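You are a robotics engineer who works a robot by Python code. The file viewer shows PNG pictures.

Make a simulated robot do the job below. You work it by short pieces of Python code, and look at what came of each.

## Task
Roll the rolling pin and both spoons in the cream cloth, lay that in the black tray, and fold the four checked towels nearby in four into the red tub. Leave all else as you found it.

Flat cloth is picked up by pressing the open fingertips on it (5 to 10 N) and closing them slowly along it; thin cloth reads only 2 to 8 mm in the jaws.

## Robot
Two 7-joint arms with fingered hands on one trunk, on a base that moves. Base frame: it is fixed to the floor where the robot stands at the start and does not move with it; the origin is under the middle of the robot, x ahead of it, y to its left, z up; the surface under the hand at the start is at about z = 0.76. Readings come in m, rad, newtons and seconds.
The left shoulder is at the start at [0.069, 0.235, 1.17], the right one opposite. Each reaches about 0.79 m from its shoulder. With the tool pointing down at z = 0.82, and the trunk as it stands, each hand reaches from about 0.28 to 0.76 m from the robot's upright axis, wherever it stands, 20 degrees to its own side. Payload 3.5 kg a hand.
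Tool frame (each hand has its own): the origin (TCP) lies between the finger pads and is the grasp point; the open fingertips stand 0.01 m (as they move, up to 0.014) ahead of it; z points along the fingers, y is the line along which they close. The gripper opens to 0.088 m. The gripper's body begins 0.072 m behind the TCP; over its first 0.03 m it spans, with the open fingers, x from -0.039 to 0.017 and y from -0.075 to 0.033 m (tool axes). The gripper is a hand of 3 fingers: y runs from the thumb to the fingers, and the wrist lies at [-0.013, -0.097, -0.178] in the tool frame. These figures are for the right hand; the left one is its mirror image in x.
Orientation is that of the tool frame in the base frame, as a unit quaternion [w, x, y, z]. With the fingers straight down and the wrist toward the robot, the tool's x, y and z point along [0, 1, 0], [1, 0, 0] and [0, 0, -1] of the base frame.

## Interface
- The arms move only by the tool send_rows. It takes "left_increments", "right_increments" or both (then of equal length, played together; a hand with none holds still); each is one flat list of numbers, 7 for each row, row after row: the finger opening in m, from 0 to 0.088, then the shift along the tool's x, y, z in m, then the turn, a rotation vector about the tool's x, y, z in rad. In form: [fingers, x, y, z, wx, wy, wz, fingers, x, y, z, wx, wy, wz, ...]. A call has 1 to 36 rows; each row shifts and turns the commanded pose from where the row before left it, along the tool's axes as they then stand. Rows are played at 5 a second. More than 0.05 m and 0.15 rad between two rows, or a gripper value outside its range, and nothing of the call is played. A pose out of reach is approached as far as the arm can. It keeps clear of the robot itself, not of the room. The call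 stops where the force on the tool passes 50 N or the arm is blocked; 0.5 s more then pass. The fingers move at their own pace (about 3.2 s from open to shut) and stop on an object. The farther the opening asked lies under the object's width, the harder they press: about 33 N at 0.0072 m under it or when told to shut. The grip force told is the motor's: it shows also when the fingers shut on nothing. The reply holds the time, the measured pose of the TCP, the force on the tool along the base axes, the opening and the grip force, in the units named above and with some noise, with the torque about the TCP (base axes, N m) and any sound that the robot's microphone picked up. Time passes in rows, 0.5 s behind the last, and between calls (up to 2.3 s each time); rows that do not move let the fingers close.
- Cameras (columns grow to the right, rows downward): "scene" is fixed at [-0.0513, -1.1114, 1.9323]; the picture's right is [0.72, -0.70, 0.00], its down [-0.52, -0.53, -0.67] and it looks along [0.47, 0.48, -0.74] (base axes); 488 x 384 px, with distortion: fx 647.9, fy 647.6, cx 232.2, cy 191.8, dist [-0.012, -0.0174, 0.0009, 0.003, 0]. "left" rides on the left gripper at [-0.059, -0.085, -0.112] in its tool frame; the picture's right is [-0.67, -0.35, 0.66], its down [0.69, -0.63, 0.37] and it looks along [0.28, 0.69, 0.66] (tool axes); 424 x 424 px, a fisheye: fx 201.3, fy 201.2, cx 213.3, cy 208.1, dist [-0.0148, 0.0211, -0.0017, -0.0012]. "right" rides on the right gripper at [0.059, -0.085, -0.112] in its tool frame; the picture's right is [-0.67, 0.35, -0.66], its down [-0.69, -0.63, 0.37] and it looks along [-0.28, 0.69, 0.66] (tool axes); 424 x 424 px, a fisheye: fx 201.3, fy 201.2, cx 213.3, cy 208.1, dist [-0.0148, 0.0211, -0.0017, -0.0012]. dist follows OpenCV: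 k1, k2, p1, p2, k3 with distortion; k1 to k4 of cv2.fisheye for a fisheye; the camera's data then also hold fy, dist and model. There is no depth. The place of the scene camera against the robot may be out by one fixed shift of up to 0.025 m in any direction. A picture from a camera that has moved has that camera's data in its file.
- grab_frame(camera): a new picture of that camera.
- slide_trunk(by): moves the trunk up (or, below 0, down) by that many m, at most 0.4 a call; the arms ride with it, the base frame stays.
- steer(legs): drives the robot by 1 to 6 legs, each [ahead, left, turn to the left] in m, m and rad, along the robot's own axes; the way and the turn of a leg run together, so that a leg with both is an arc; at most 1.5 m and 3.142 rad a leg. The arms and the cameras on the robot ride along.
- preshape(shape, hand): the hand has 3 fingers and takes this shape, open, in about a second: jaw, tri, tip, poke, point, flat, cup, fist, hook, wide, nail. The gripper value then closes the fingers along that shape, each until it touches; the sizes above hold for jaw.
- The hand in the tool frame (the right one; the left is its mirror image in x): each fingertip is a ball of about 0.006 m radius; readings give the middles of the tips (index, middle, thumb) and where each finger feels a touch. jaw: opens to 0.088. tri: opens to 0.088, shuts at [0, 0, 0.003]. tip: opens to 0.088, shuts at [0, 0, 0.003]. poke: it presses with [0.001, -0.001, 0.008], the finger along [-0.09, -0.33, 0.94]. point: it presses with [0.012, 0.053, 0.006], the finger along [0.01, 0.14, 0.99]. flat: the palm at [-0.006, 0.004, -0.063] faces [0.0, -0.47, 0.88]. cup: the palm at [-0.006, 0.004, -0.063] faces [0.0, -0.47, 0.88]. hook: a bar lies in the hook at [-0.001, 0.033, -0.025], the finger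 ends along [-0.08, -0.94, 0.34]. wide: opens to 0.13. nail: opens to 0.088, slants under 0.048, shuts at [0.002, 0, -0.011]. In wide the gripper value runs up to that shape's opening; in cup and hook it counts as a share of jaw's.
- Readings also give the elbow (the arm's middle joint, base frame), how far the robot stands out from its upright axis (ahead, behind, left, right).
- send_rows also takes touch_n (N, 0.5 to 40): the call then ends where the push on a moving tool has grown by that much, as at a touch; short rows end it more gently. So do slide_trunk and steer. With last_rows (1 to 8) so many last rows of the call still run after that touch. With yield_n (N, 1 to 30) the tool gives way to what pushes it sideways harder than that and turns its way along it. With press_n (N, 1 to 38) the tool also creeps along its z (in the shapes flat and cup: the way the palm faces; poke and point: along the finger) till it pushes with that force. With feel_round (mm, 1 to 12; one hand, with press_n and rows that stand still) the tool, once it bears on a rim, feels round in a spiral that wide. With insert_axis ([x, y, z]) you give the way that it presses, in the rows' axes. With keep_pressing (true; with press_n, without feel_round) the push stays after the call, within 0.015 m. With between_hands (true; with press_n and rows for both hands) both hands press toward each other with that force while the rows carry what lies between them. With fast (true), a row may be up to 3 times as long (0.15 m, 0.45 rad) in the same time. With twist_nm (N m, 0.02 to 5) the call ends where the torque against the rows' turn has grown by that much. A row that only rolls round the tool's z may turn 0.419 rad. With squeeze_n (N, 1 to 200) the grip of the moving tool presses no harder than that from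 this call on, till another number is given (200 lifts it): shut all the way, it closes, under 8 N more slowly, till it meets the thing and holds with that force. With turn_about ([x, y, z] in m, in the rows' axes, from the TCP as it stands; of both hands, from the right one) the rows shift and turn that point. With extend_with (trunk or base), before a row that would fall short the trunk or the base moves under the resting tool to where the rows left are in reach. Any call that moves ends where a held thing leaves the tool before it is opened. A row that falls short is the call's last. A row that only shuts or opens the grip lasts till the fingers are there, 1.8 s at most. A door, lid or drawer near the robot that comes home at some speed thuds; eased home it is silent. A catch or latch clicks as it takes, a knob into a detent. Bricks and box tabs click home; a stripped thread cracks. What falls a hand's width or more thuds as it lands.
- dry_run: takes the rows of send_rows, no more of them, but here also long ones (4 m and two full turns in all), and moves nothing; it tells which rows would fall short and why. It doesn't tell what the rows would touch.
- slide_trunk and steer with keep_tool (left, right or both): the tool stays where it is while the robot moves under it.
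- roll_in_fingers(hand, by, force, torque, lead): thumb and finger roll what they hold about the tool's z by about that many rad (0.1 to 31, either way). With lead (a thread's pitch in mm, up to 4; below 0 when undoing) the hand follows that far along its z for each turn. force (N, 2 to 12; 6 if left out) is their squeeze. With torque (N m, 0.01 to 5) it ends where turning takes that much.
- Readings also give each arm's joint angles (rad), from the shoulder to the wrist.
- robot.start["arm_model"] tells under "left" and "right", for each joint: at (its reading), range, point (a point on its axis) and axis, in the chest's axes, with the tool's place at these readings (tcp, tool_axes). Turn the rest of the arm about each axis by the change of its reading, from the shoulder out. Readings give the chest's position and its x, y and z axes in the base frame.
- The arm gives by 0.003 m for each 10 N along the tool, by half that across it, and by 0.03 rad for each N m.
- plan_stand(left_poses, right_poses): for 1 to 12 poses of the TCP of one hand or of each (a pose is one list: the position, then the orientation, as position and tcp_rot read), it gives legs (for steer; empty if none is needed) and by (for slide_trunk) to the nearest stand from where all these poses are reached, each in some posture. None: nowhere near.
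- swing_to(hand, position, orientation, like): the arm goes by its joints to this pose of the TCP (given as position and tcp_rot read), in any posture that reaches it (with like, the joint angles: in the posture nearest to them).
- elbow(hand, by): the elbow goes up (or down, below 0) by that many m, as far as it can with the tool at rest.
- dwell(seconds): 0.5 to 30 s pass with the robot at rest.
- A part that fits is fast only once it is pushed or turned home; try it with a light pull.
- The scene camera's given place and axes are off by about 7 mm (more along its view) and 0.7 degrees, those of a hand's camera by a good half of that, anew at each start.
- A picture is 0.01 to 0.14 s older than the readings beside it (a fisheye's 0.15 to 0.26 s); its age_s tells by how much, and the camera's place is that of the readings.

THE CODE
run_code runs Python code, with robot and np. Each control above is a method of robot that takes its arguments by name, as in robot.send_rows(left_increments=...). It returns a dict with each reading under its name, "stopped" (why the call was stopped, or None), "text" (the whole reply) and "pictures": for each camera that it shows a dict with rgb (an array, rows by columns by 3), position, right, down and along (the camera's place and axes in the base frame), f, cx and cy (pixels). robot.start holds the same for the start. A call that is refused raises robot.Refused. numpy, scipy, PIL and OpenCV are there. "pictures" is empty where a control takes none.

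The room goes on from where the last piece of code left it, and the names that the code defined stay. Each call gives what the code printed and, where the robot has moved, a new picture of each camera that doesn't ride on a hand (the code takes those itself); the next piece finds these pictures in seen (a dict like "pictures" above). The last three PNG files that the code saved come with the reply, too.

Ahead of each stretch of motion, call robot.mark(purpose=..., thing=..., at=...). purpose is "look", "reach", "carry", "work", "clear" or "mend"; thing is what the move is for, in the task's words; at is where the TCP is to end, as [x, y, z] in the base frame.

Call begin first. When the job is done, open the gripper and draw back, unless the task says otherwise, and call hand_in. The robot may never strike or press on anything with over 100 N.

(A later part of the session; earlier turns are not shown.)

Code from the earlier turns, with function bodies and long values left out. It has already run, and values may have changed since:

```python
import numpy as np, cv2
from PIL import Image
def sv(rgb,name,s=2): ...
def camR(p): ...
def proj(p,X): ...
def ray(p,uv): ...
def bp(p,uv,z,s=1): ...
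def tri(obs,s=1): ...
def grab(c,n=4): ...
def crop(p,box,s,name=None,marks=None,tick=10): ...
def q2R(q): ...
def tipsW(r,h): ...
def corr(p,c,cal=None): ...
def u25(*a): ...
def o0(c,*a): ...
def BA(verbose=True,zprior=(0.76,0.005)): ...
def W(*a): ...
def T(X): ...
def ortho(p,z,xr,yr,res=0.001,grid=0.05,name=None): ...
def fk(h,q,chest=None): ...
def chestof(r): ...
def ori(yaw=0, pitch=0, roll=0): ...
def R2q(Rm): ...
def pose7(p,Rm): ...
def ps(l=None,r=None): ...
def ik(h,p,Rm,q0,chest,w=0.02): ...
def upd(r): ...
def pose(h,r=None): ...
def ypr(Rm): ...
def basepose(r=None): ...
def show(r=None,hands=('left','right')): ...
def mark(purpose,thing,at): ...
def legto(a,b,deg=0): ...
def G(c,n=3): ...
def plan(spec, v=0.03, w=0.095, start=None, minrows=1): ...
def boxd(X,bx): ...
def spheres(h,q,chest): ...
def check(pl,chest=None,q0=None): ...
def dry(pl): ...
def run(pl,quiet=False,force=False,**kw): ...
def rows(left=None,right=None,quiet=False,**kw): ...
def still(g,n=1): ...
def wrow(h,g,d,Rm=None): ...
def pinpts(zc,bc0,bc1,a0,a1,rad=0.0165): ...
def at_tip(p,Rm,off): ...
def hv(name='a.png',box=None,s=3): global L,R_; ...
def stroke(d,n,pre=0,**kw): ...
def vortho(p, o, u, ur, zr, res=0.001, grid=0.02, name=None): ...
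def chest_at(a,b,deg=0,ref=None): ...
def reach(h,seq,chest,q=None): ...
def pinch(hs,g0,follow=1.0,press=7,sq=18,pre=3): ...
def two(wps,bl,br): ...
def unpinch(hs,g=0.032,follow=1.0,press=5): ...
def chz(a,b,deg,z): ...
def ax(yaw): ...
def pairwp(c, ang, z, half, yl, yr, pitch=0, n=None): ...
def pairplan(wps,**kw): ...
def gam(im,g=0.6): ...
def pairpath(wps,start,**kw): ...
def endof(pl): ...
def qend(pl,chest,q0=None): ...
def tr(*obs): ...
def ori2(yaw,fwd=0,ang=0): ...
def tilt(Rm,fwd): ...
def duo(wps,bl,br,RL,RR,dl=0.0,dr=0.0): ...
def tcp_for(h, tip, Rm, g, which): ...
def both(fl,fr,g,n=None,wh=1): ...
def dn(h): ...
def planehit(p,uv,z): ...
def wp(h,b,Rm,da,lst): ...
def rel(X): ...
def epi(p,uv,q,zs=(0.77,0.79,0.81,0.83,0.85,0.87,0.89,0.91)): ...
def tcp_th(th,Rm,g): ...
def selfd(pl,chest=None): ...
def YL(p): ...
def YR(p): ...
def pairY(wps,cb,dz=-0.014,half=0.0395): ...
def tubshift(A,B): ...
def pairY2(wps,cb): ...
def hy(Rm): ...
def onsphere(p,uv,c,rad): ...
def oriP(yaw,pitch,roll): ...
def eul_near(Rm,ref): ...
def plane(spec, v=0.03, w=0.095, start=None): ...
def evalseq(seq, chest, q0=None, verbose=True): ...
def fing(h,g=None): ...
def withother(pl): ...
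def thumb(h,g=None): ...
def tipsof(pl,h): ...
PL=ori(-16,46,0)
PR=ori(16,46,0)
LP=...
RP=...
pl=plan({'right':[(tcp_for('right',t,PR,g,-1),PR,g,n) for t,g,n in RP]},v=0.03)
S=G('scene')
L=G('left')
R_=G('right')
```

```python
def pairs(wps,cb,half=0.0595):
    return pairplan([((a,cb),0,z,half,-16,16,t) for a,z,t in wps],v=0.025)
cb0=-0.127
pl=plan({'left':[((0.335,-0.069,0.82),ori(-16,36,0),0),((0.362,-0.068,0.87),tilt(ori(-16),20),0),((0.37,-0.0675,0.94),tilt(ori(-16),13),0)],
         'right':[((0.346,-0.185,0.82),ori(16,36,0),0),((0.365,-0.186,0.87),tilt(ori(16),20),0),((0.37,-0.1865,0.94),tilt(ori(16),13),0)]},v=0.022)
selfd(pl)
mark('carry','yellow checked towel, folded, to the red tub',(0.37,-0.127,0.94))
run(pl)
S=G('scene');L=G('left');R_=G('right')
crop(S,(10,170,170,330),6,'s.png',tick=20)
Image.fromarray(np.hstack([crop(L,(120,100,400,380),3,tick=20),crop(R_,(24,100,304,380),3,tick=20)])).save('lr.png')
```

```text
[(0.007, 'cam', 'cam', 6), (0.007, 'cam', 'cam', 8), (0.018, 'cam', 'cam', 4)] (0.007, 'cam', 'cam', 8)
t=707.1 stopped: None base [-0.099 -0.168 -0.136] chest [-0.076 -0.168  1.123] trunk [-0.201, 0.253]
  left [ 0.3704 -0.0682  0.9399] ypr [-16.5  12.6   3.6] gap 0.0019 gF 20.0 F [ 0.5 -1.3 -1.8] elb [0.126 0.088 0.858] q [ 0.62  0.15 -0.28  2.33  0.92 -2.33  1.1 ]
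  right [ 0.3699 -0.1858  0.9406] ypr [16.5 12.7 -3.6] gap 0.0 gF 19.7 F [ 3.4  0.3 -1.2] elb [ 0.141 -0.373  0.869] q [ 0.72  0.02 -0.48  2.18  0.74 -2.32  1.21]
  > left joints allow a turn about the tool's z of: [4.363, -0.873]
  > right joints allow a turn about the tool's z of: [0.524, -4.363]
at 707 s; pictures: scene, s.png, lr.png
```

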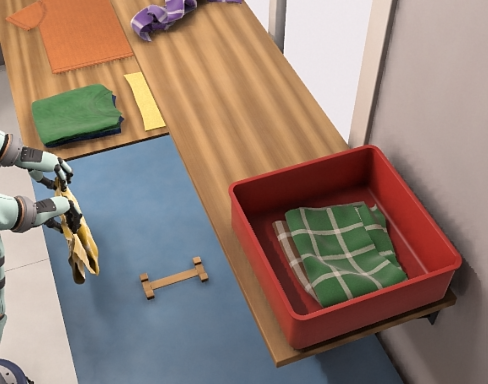

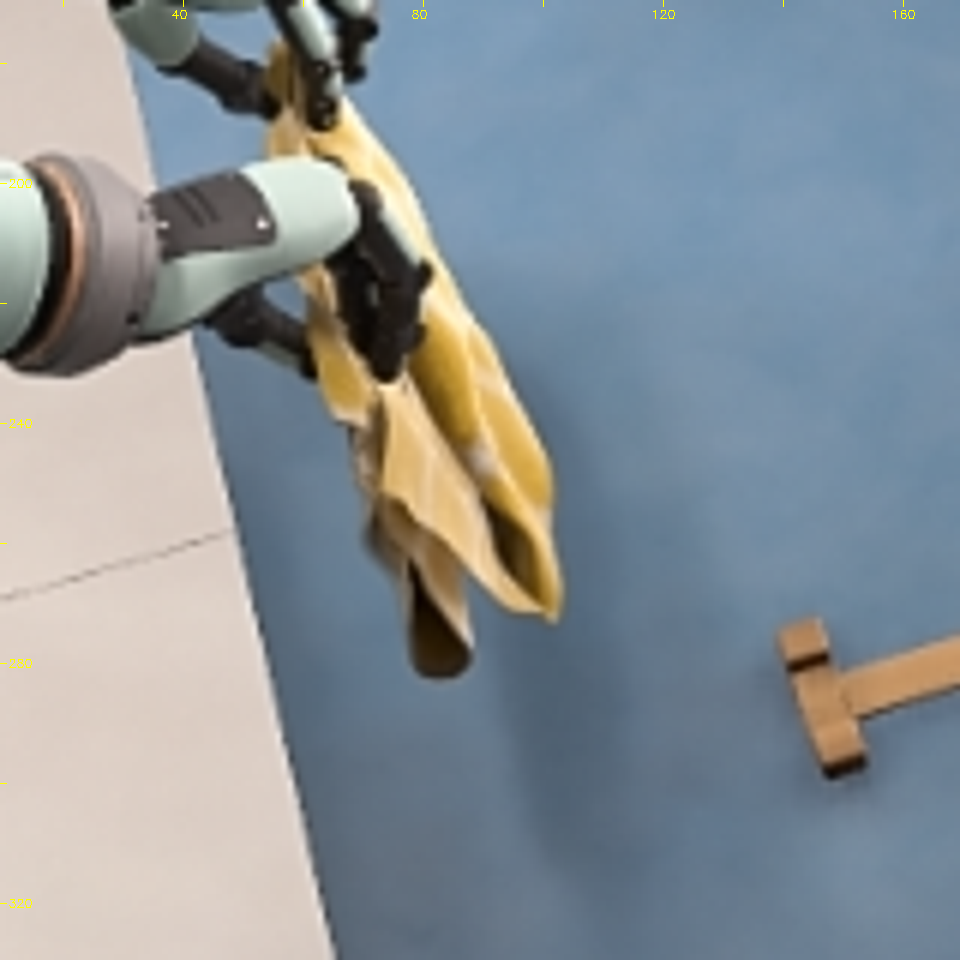

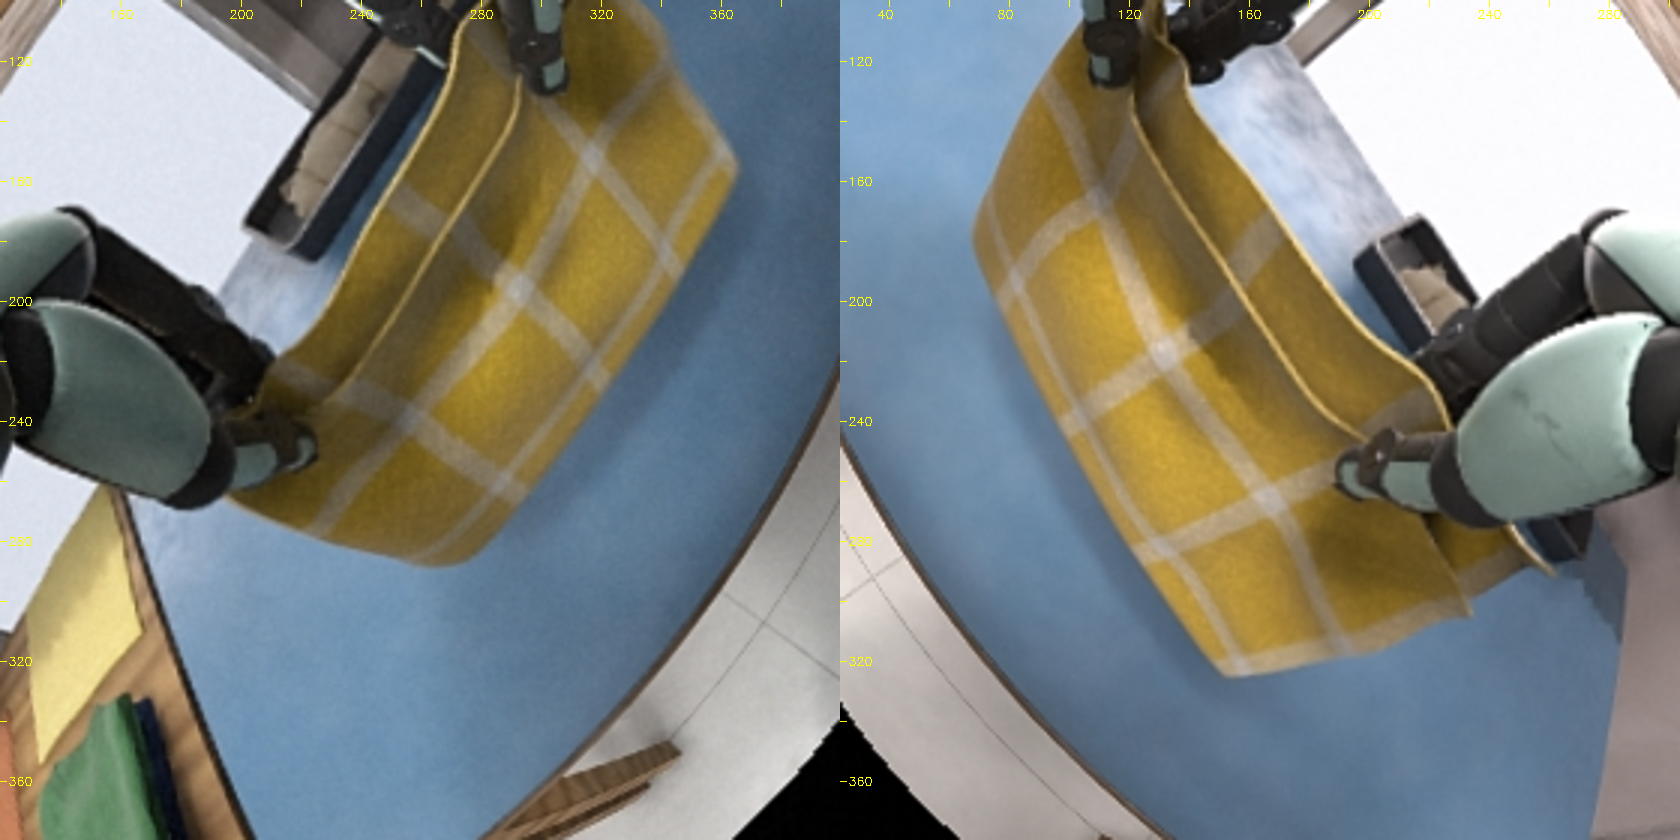

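```python
A=tr((L,(272,287)),(R_,(68,180))); B=tr((L,(366,157)),(R_,(152,324)))
pl=pairplan([((0.385,-0.145),0,1.02,0.0595,-16,16,14),((0.40,-0.163),0,1.095,0.0595,-16,16,16)],v=0.035)
check(pl); print(dry(pl))
mark('carry','yellow checked towel, folded, to the red tub',(0.66,-0.52,1.33))
run(pl,quiet=True)
r=upd(robot.slide_trunk(by=0.25)); show(r)
```

```text
[ 0.3791 -0.0457  0.8203] [array([2.6, 0.7]), array([ 1.6, -2.3])]
[ 0.3582 -0.2374  0.8293] [array([1.2, 0. ]), array([ 0.5, -1.2])]
left rows 5 ikerr 0.0018 q [ 1.14 -0.35  0.1   2.13  0.85 -2.81  1.  ] {}
right rows 5 ikerr 0.0012 q [ 1.14 -0.35  0.08  2.12  0.86 -2.81  1.02] {}
every row is in reach
t=714.8 stopped: None base [-0.099 -0.168 -0.136] chest [-0.126 -0.168  1.377] trunk [-0.451, 0.003]
  left [ 0.4008 -0.1041  1.3446] ypr [-16.2  15.3   5. ] gap 0.0019 gF 19.7 F [-2.2 -0.8 -0.8] elb [0.204 0.195 1.39 ] q [ 1.36  0.78 -0.84  1.97  1.43 -1.9   1.61]
  right [ 0.401  -0.2227  1.3437] ypr [16.6 15.2 -4.7] gap 0.0 gF 20.0 F [1.9 1.4 1.7] elb [ 0.208 -0.521  1.383] q [ 1.35  0.74 -0.82  1.96  1.42 -1.92  1.61]
at 715 s; pictures: scene
```

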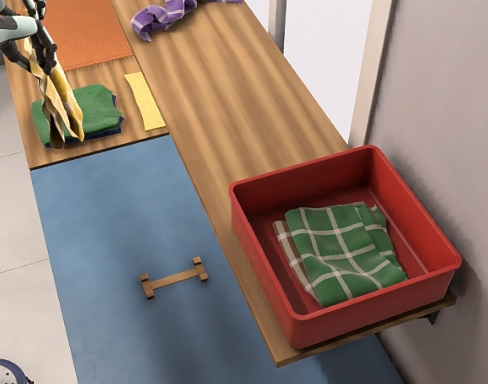

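```python
S0=G('scene')
r=upd(robot.steer(legs=[legto(0.083,-0.522,0)])); show(r)
S=G('scene');L=G('left');R_=G('right')
crop(S,(140,100,488,384),3,'s.png',tick=20)
Image.fromarray(np.hstack([crop(L,(0,0,424,424),2,tick=20),crop(R_,(0,0,424,424),2,tick=20)])).save('lr.png')
Image.fromarray(np.hstack([ortho(p,1.135,(0.6,0.9),(-0.69,-0.38),0.0006) for p in (S0,L,R_)])).save('o.png')
```

```text
t=718.4 stopped: None base [ 0.086 -0.525  0.208] chest [ 0.062 -0.525  1.377] trunk [-0.451, 0.003]
  left [ 0.5889 -0.4571  1.3457] ypr [-15.9  15.2   4.9] gap 0.0019 gF 20.1 F [-1.3 -0.3  2.3] elb [ 0.389 -0.158  1.391] q [ 1.36  0.78 -0.83  1.97  1.43 -1.9   1.61]
  right [ 0.5904 -0.5757  1.3451] ypr [16.8 15.2 -4.4] gap 0.0 gF 19.9 F [-0.4  5.6 -1.1] elb [ 0.397 -0.874  1.384] q [ 1.35  0.74 -0.81  1.95  1.42 -1.92  1.6 ]
at 719 s; pictures: scene, s.png, lr.png, o.png
```

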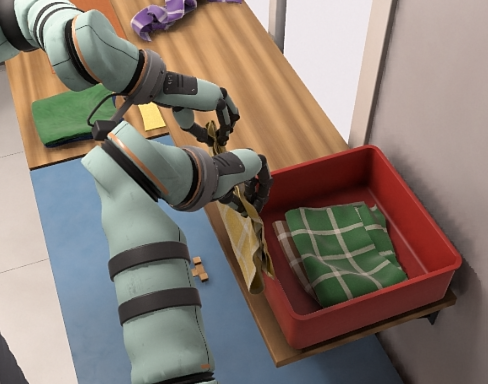

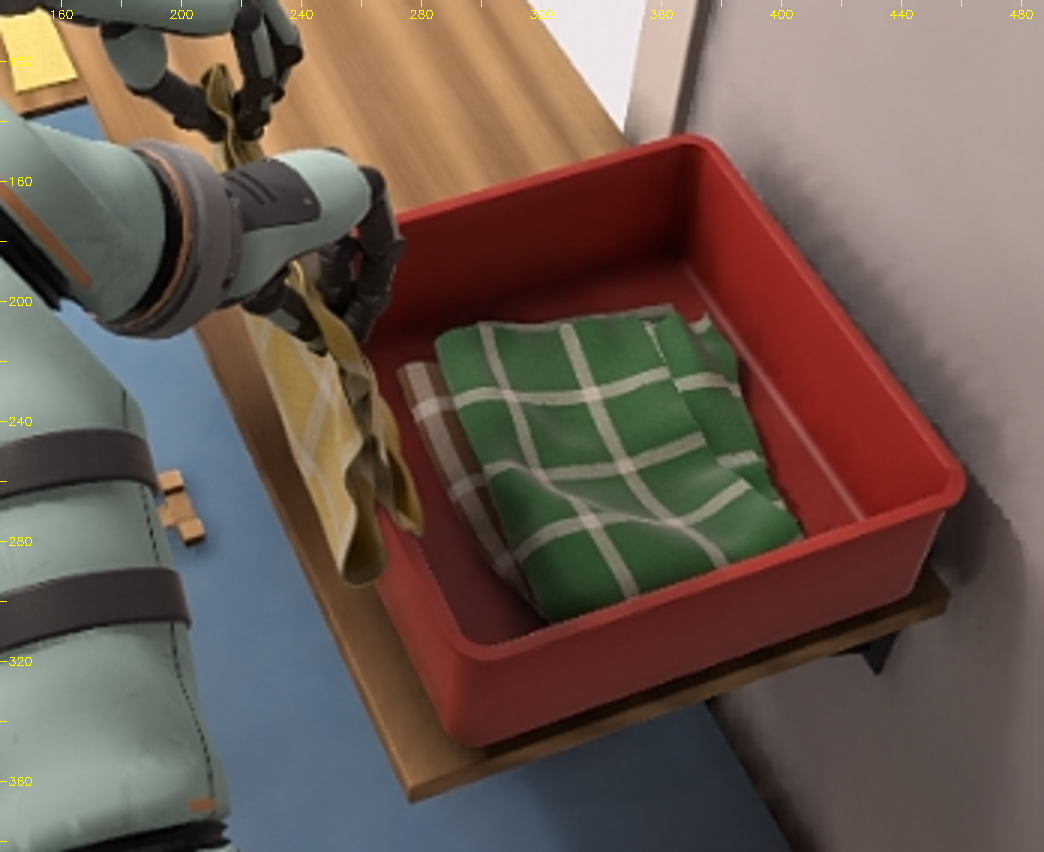

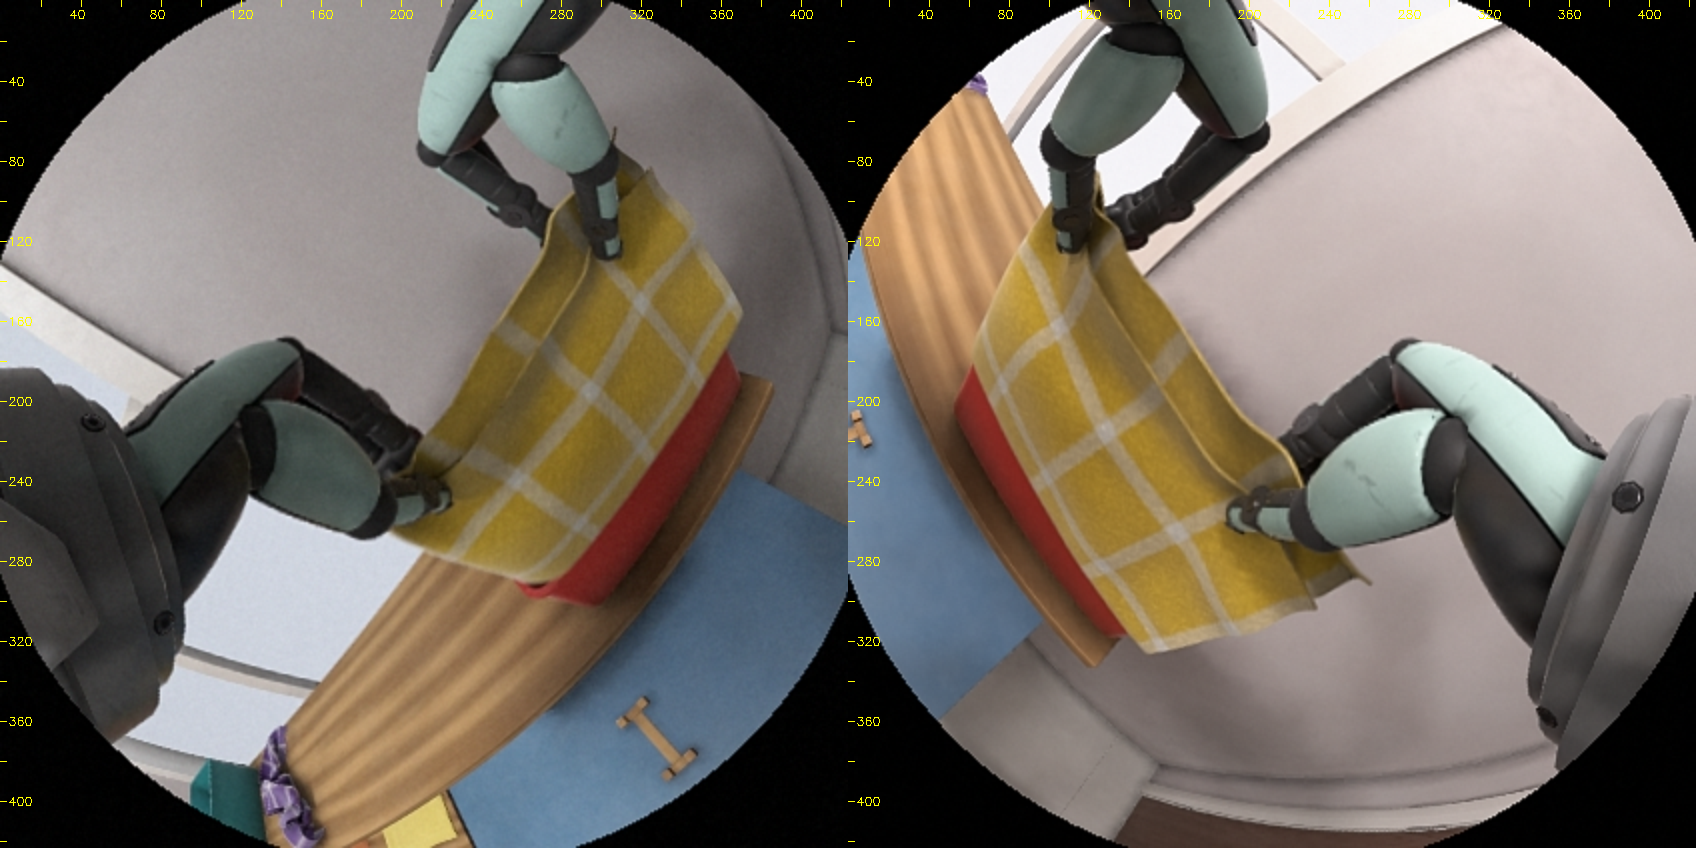

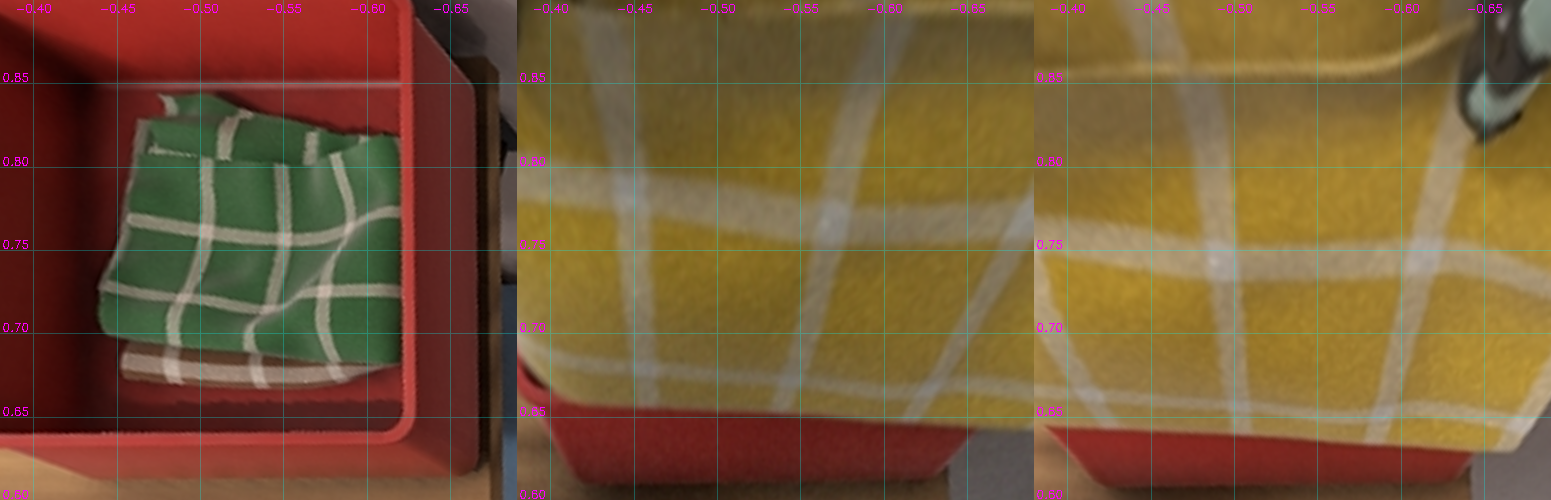

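```python
cb=-0.516
def tubwps(wps,cb): return pairplan([((a,cb),0,z,0.0595,-16,16,t) for a,z,t in wps],v=0.022)
pl=tubwps([(0.645,1.342,12),(0.659,1.30,6),(0.657,1.24,2)],cb)
check(pl); selfd(pl)
mark('carry','yellow checked towel, folded, into the red tub',(0.783,cb,1.168))
run(pl)
S=G('scene');L=G('left');R_=G('right')
crop(S,(200,120,488,384),3.5,'s.png',tick=20)
Image.fromarray(np.hstack([crop(L,(120,80,424,384),2.8,tick=20),crop(R_,(0,80,304,384),2.8,tick=20)])).save('lr.png')
```

```text
left rows 8 ikerr 0.0000 q [ 1.24  0.62 -0.87  1.53  1.37 -1.64  1.24] {}
right rows 8 ikerr 0.0000 q [ 1.24  0.59 -0.85  1.52  1.35 -1.67  1.26] {}
[(0.006, 'cam', 'cam', 0), (0.008, 'cam', 'cam', 2), (0.008, 'cam', 'cam', 6)] (0.008, 'cam', 'cam', 8)
t=720.7 stopped: None base [ 0.086 -0.525  0.208] chest [ 0.062 -0.523  1.377] trunk [-0.451, 0.003]
  left [ 0.6561 -0.4555  1.2396] ypr [-15.9   1.9   0.6] gap 0.0019 gF 19.9 F [-0.5 -0.1  0. ] elb [ 0.397 -0.19   1.34 ] q [ 1.24  0.62 -0.87  1.55  1.37 -1.64  1.25]
  right [ 0.656  -0.5731  1.2402] ypr [16.2  2.2 -0.6] gap 0.0 gF 20.0 F [1.6 2.1 0.2] elb [ 0.403 -0.842  1.336] q [ 1.24  0.59 -0.86  1.54  1.35 -1.67  1.27]
  > left joints allow a turn about the tool's z of: [1.571, -1.222]
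  > right joints allow a turn about the tool's z of: [1.222, -1.571]
at 721 s; pictures: scene, s.png, lr.png
```

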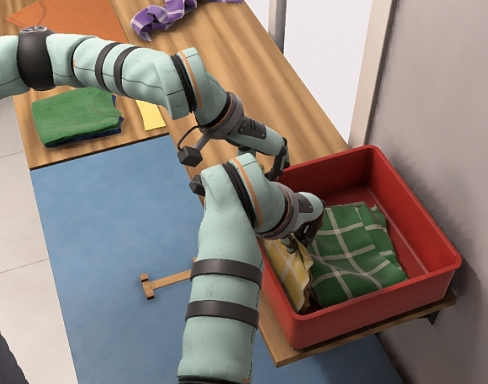

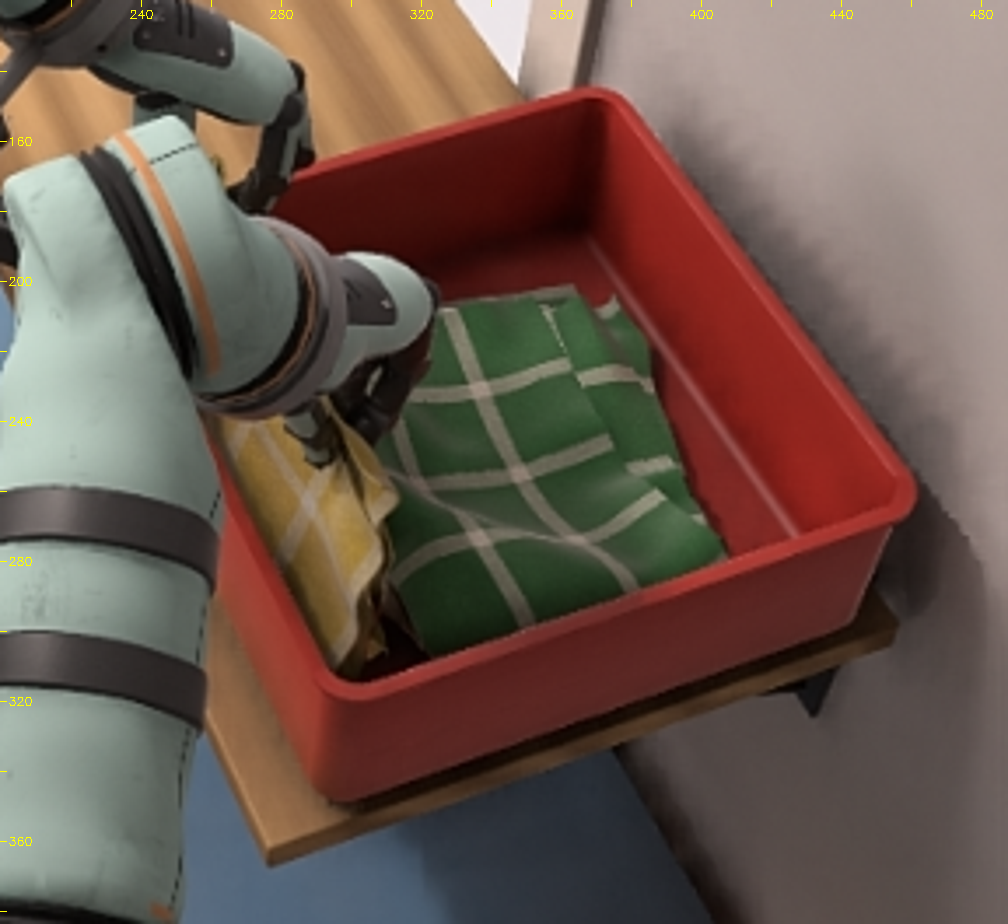

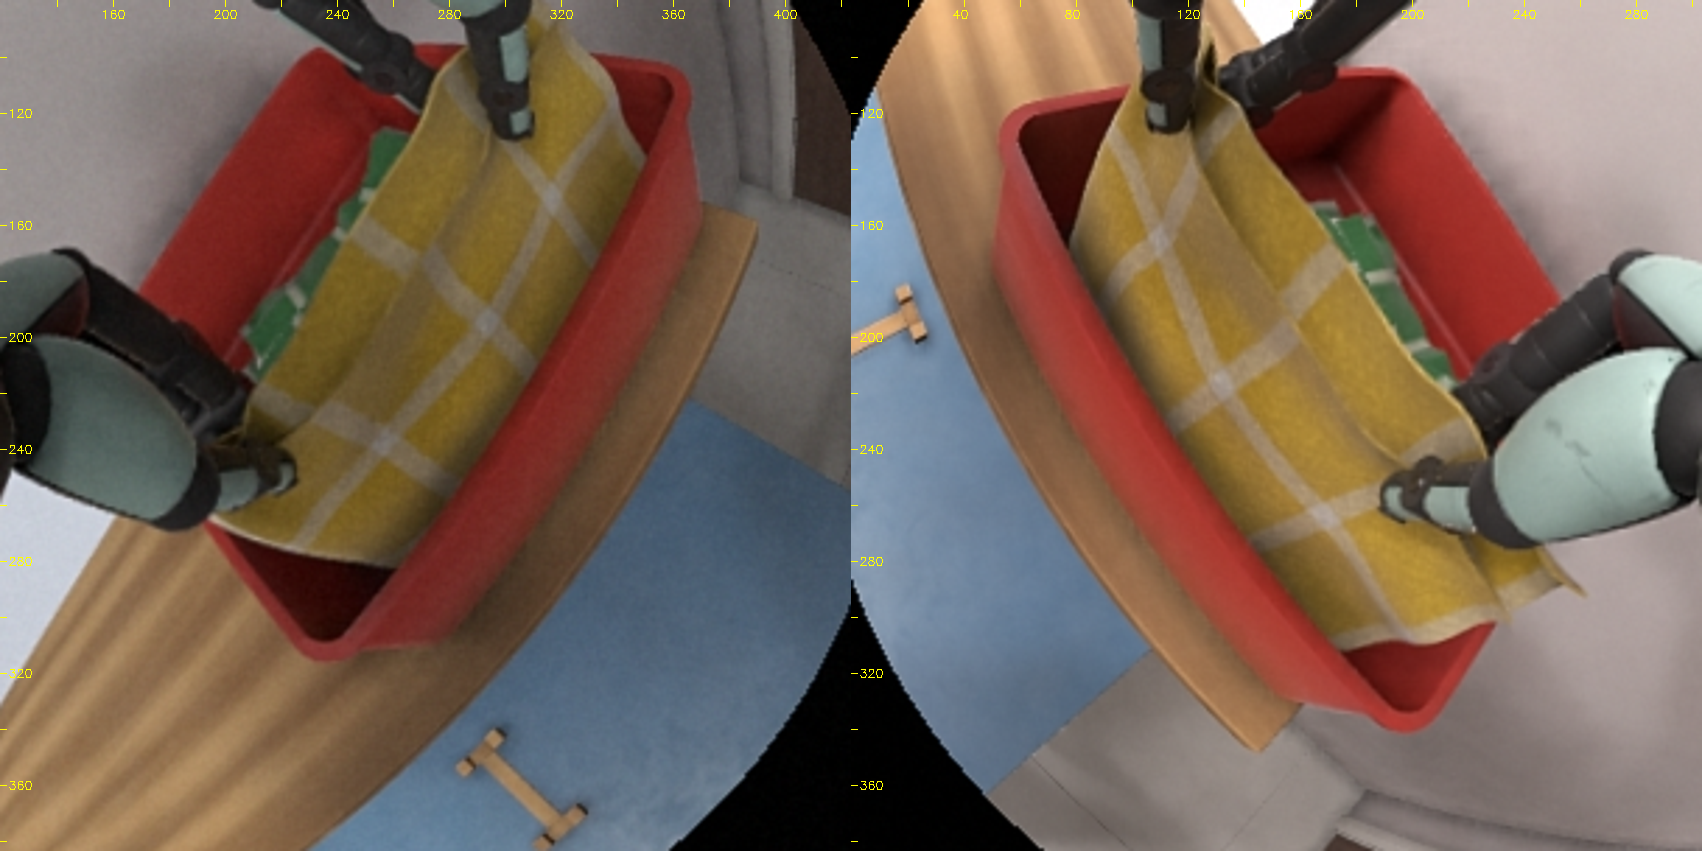

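```python
cb=-0.520
pl=tubwps([(0.708,1.228,5),(0.76,1.198,10),(0.786,1.168,13)],cb)
check(pl); selfd(pl)
run(pl)
S=G('scene');L=G('left');R_=G('right')
crop(S,(200,120,488,384),3.5,'s.png',tick=20)
Image.fromarray(np.hstack([crop(L,(120,80,424,384),2.8,tick=20),crop(R_,(0,80,304,384),2.8,tick=20)])).save('lr.png')
Image.fromarray(np.hstack([ortho(p,1.145,(0.6,0.9),(-0.69,-0.38),0.0006) for p in (S,L,R_)])).save('o.png')
```

```text
left rows 7 ikerr 0.0000 q [ 1.3   0.34 -0.96  0.8   1.02 -0.96  0.75] {'tubN': (0.048, 'cam', 7), 'tubF': (0.028, 'finger', 7), 'tubL': (0.038, 'wrist', 7)}
right rows 7 ikerr 0.0000 q [ 1.28  0.35 -0.94  0.83  1.   -0.98  0.77] {'tubN': (0.048, 'cam', 7), 'tubF': (0.028, 'finger', 7), 'tubR': (0.044, 'wrist', 7)}
[(0.007, 'cam', 'cam', 0), (0.008, 'cam', 'cam', 2), (0.008, 'cam', 'cam', 4)] (0.008, 'cam', 'cam', 6)
t=724.3 stopped: None base [ 0.086 -0.525  0.208] chest [ 0.062 -0.523  1.377] trunk [-0.451, 0.003]
  left [ 0.7857 -0.4615  1.1691] ypr [-16.6  12.4   3.4] gap 0.0019 gF 20.2 F [-0.8 -2.2  1.8] elb [ 0.409 -0.273  1.32 ] q [ 1.27  0.34 -0.9   0.83  0.99 -0.99  0.74]
  right [ 0.7857 -0.5792  1.1684] ypr [16.3 12.  -3.8] gap 0.0 gF 20.3 F [ 0.7  4.  -1.1] elb [ 0.411 -0.769  1.319] q [ 1.27  0.34 -0.89  0.84  0.97 -1.02  0.77]
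  > left joints allow a turn about the tool's z of: [0.524, -0.873]
  > right joints allow a turn about the tool's z of: [0.873, -0.524]
at 724 s; pictures: scene, s.png, lr.png, o.png
```

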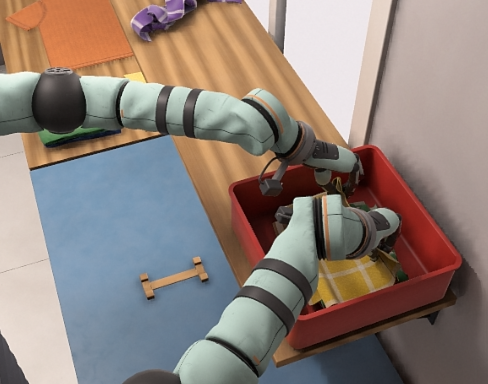

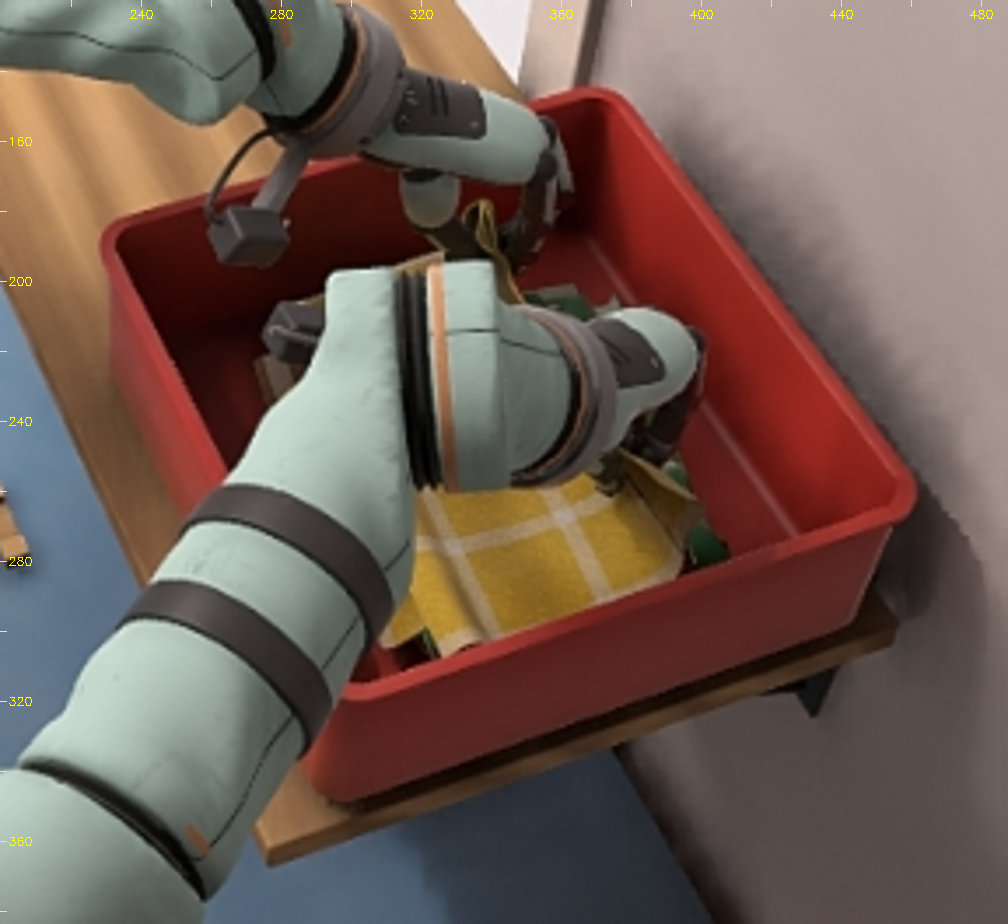

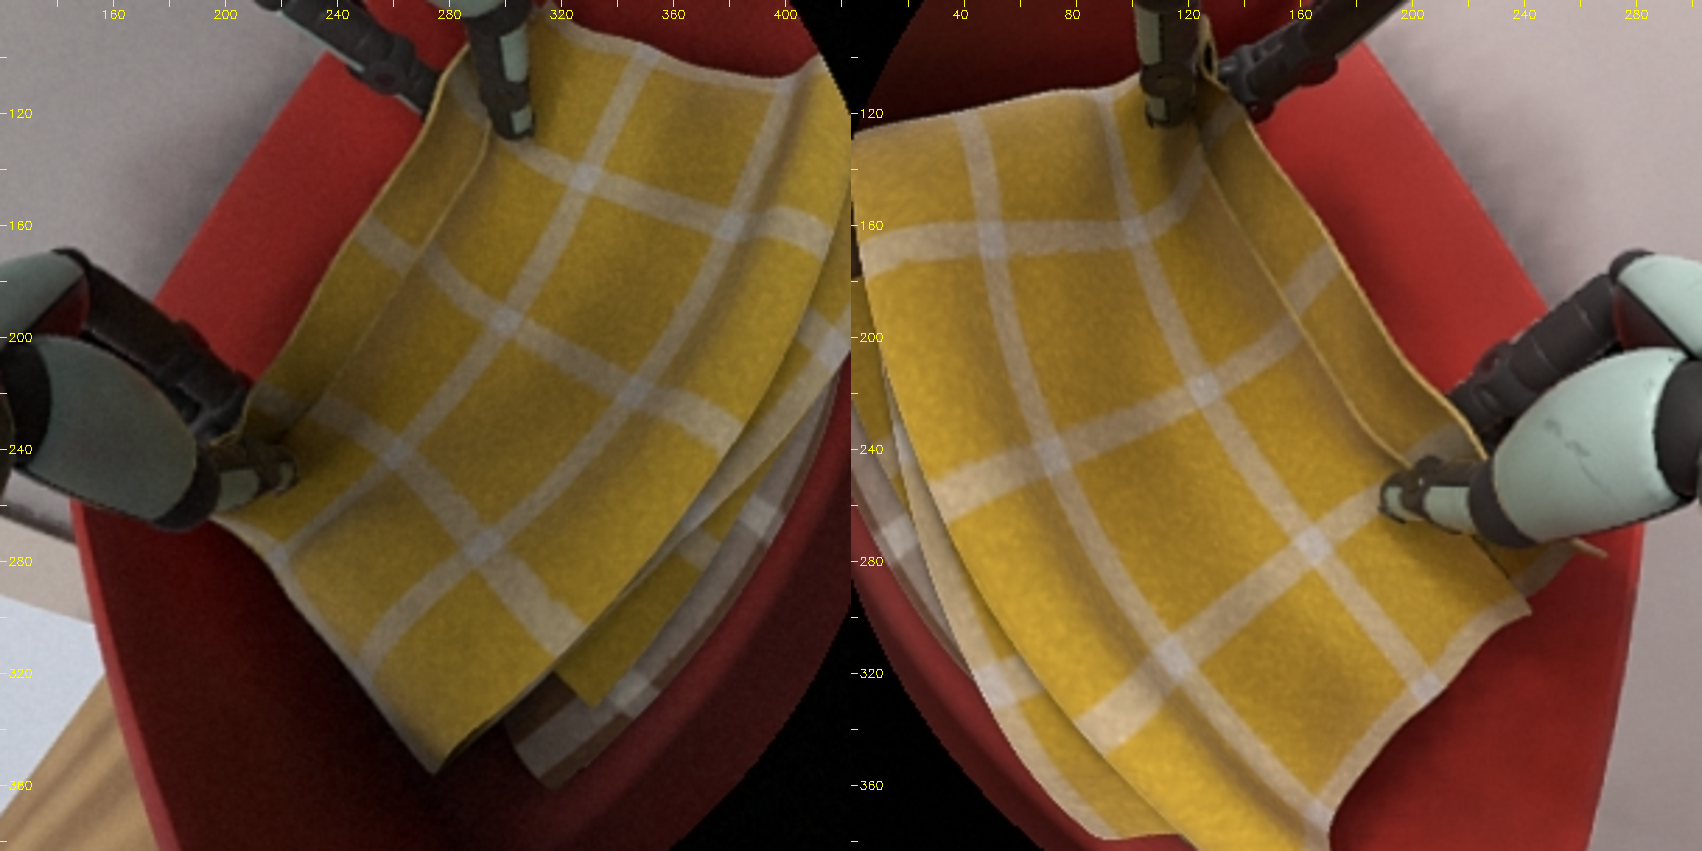

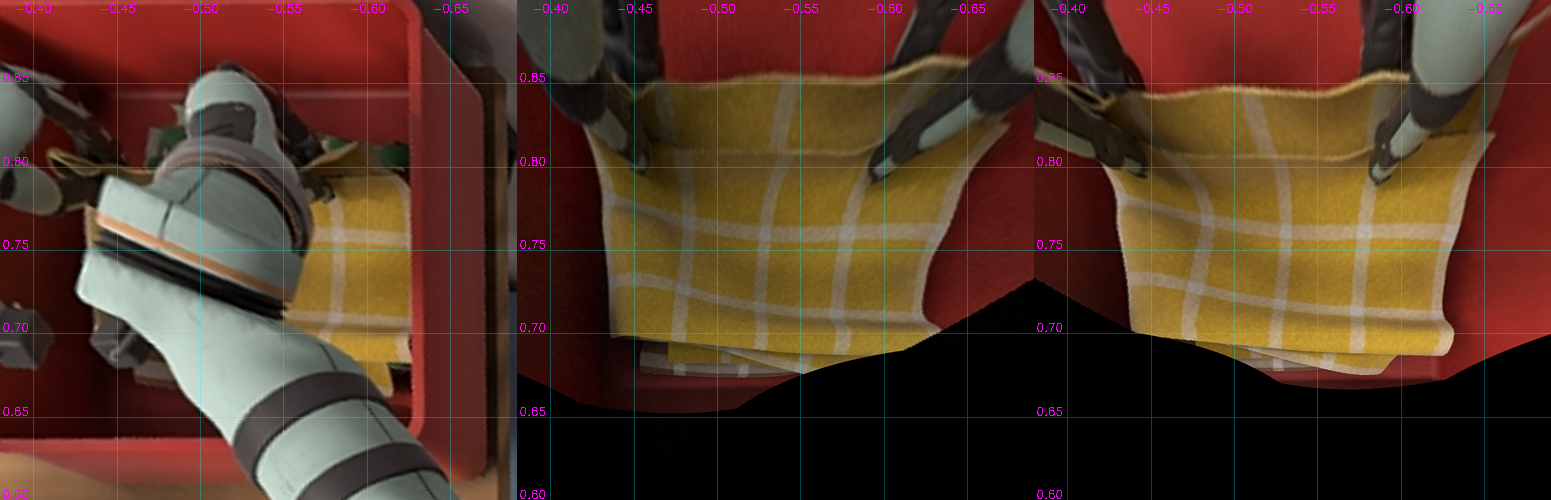

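```python
crop(S0,(0,0,120,160),7,'s0.png',tick=20)
L=G('left',6);R_=G('right',6)
p=dict(L); p['rgb']=gam(L['rgb'],0.6) if False else L['rgb']
im=crop(L,(260,170,424,380),5,tick=20); im2=crop(R_,(0,220,164,424),5,tick=20)
h=min(im.shape[0],im2.shape[0]); X=np.hstack([im[:h],im2[:h]]); X=(255*(X/255.)**0.65).astype(np.uint8); Image.fromarray(X).save('lr.png')
```

```text
at 724 s; pictures: s0.png, lr.png
```

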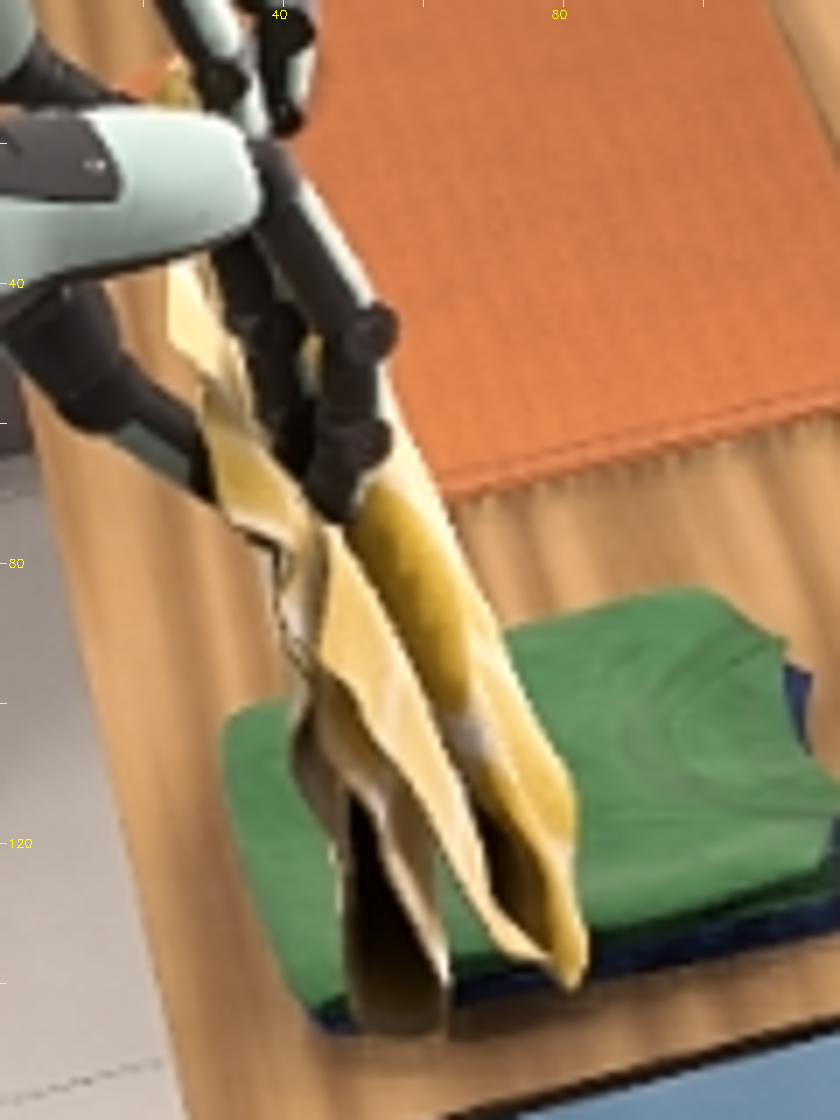

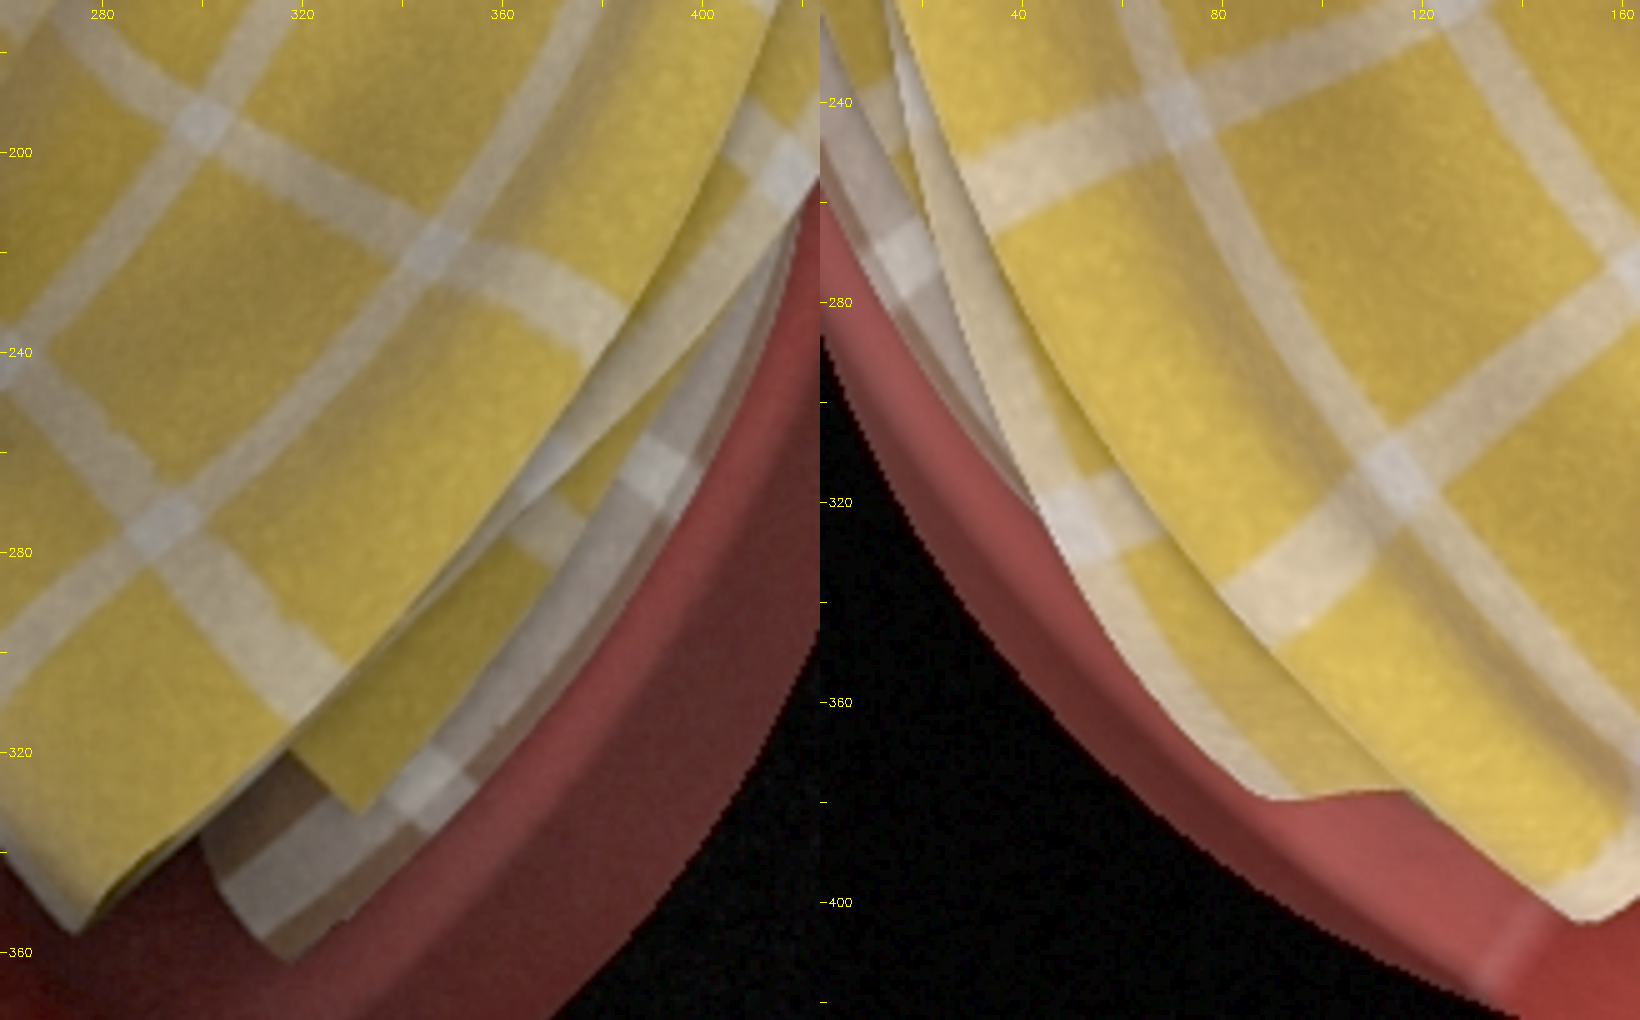

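```python
pl=tubwps([(0.765,1.205,12),(0.725,1.27,12),(0.705,1.33,13),(0.69,1.37,16)],-0.52)
check(pl); print(dry(pl))
mark('mend','yellow checked towel: slipped corner',(0.69,-0.18,1.37))
run(pl)
S=G('scene');L=G('left');R_=G('right')
crop(S,(200,80,488,384),3.3,'s.png',tick=20)
Image.fromarray(np.hstack([crop(L,(120,80,424,384),2.8,tick=20),crop(R_,(0,80,304,384),2.8,tick=20)])).save('lr.png')
```

```text
left rows 11 ikerr 0.0000 q [ 1.43  0.62 -0.8   1.47  1.31 -1.64  1.19] {'tubN': (0.049, 'cam', 0), 'tubF': (0.029, 'finger', 0), 'tubL': (0.039, 'wrist', 0)}
right rows 11 ikerr 0.0000 q [ 1.42  0.63 -0.78  1.48  1.3  -1.66  1.2 ] {'tubN': (0.049, 'cam', 0), 'tubF': (0.028, 'finger', 0), 'tubR': (0.045, 'wrist', 0)}
every row is in reach
t=727.0 stopped: None base [ 0.086 -0.525  0.208] chest [ 0.061 -0.523  1.379] trunk [-0.451, 0.003]
  left [ 0.6893 -0.4608  1.3691] ypr [-16.6  15.2   4.4] gap 0.0019 gF 20.0 F [-0.7 -4.4 -0.9] elb [ 0.407 -0.206  1.394] q [ 1.41  0.62 -0.77  1.49  1.3  -1.66  1.19]
  right [ 0.6893 -0.5803  1.3687] ypr [16.4 15.5 -4.3] gap 0.0 gF 19.9 F [ 2.5  6.4 -2.9] elb [ 0.411 -0.837  1.392] q [ 1.4   0.62 -0.76  1.5   1.29 -1.68  1.21]
  > left joints allow a turn about the tool's z of: [1.571, -1.396]
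  > right joints allow a turn about the tool's z of: [1.396, -1.571]
at 727 s; pictures: scene, s.png, lr.png
```

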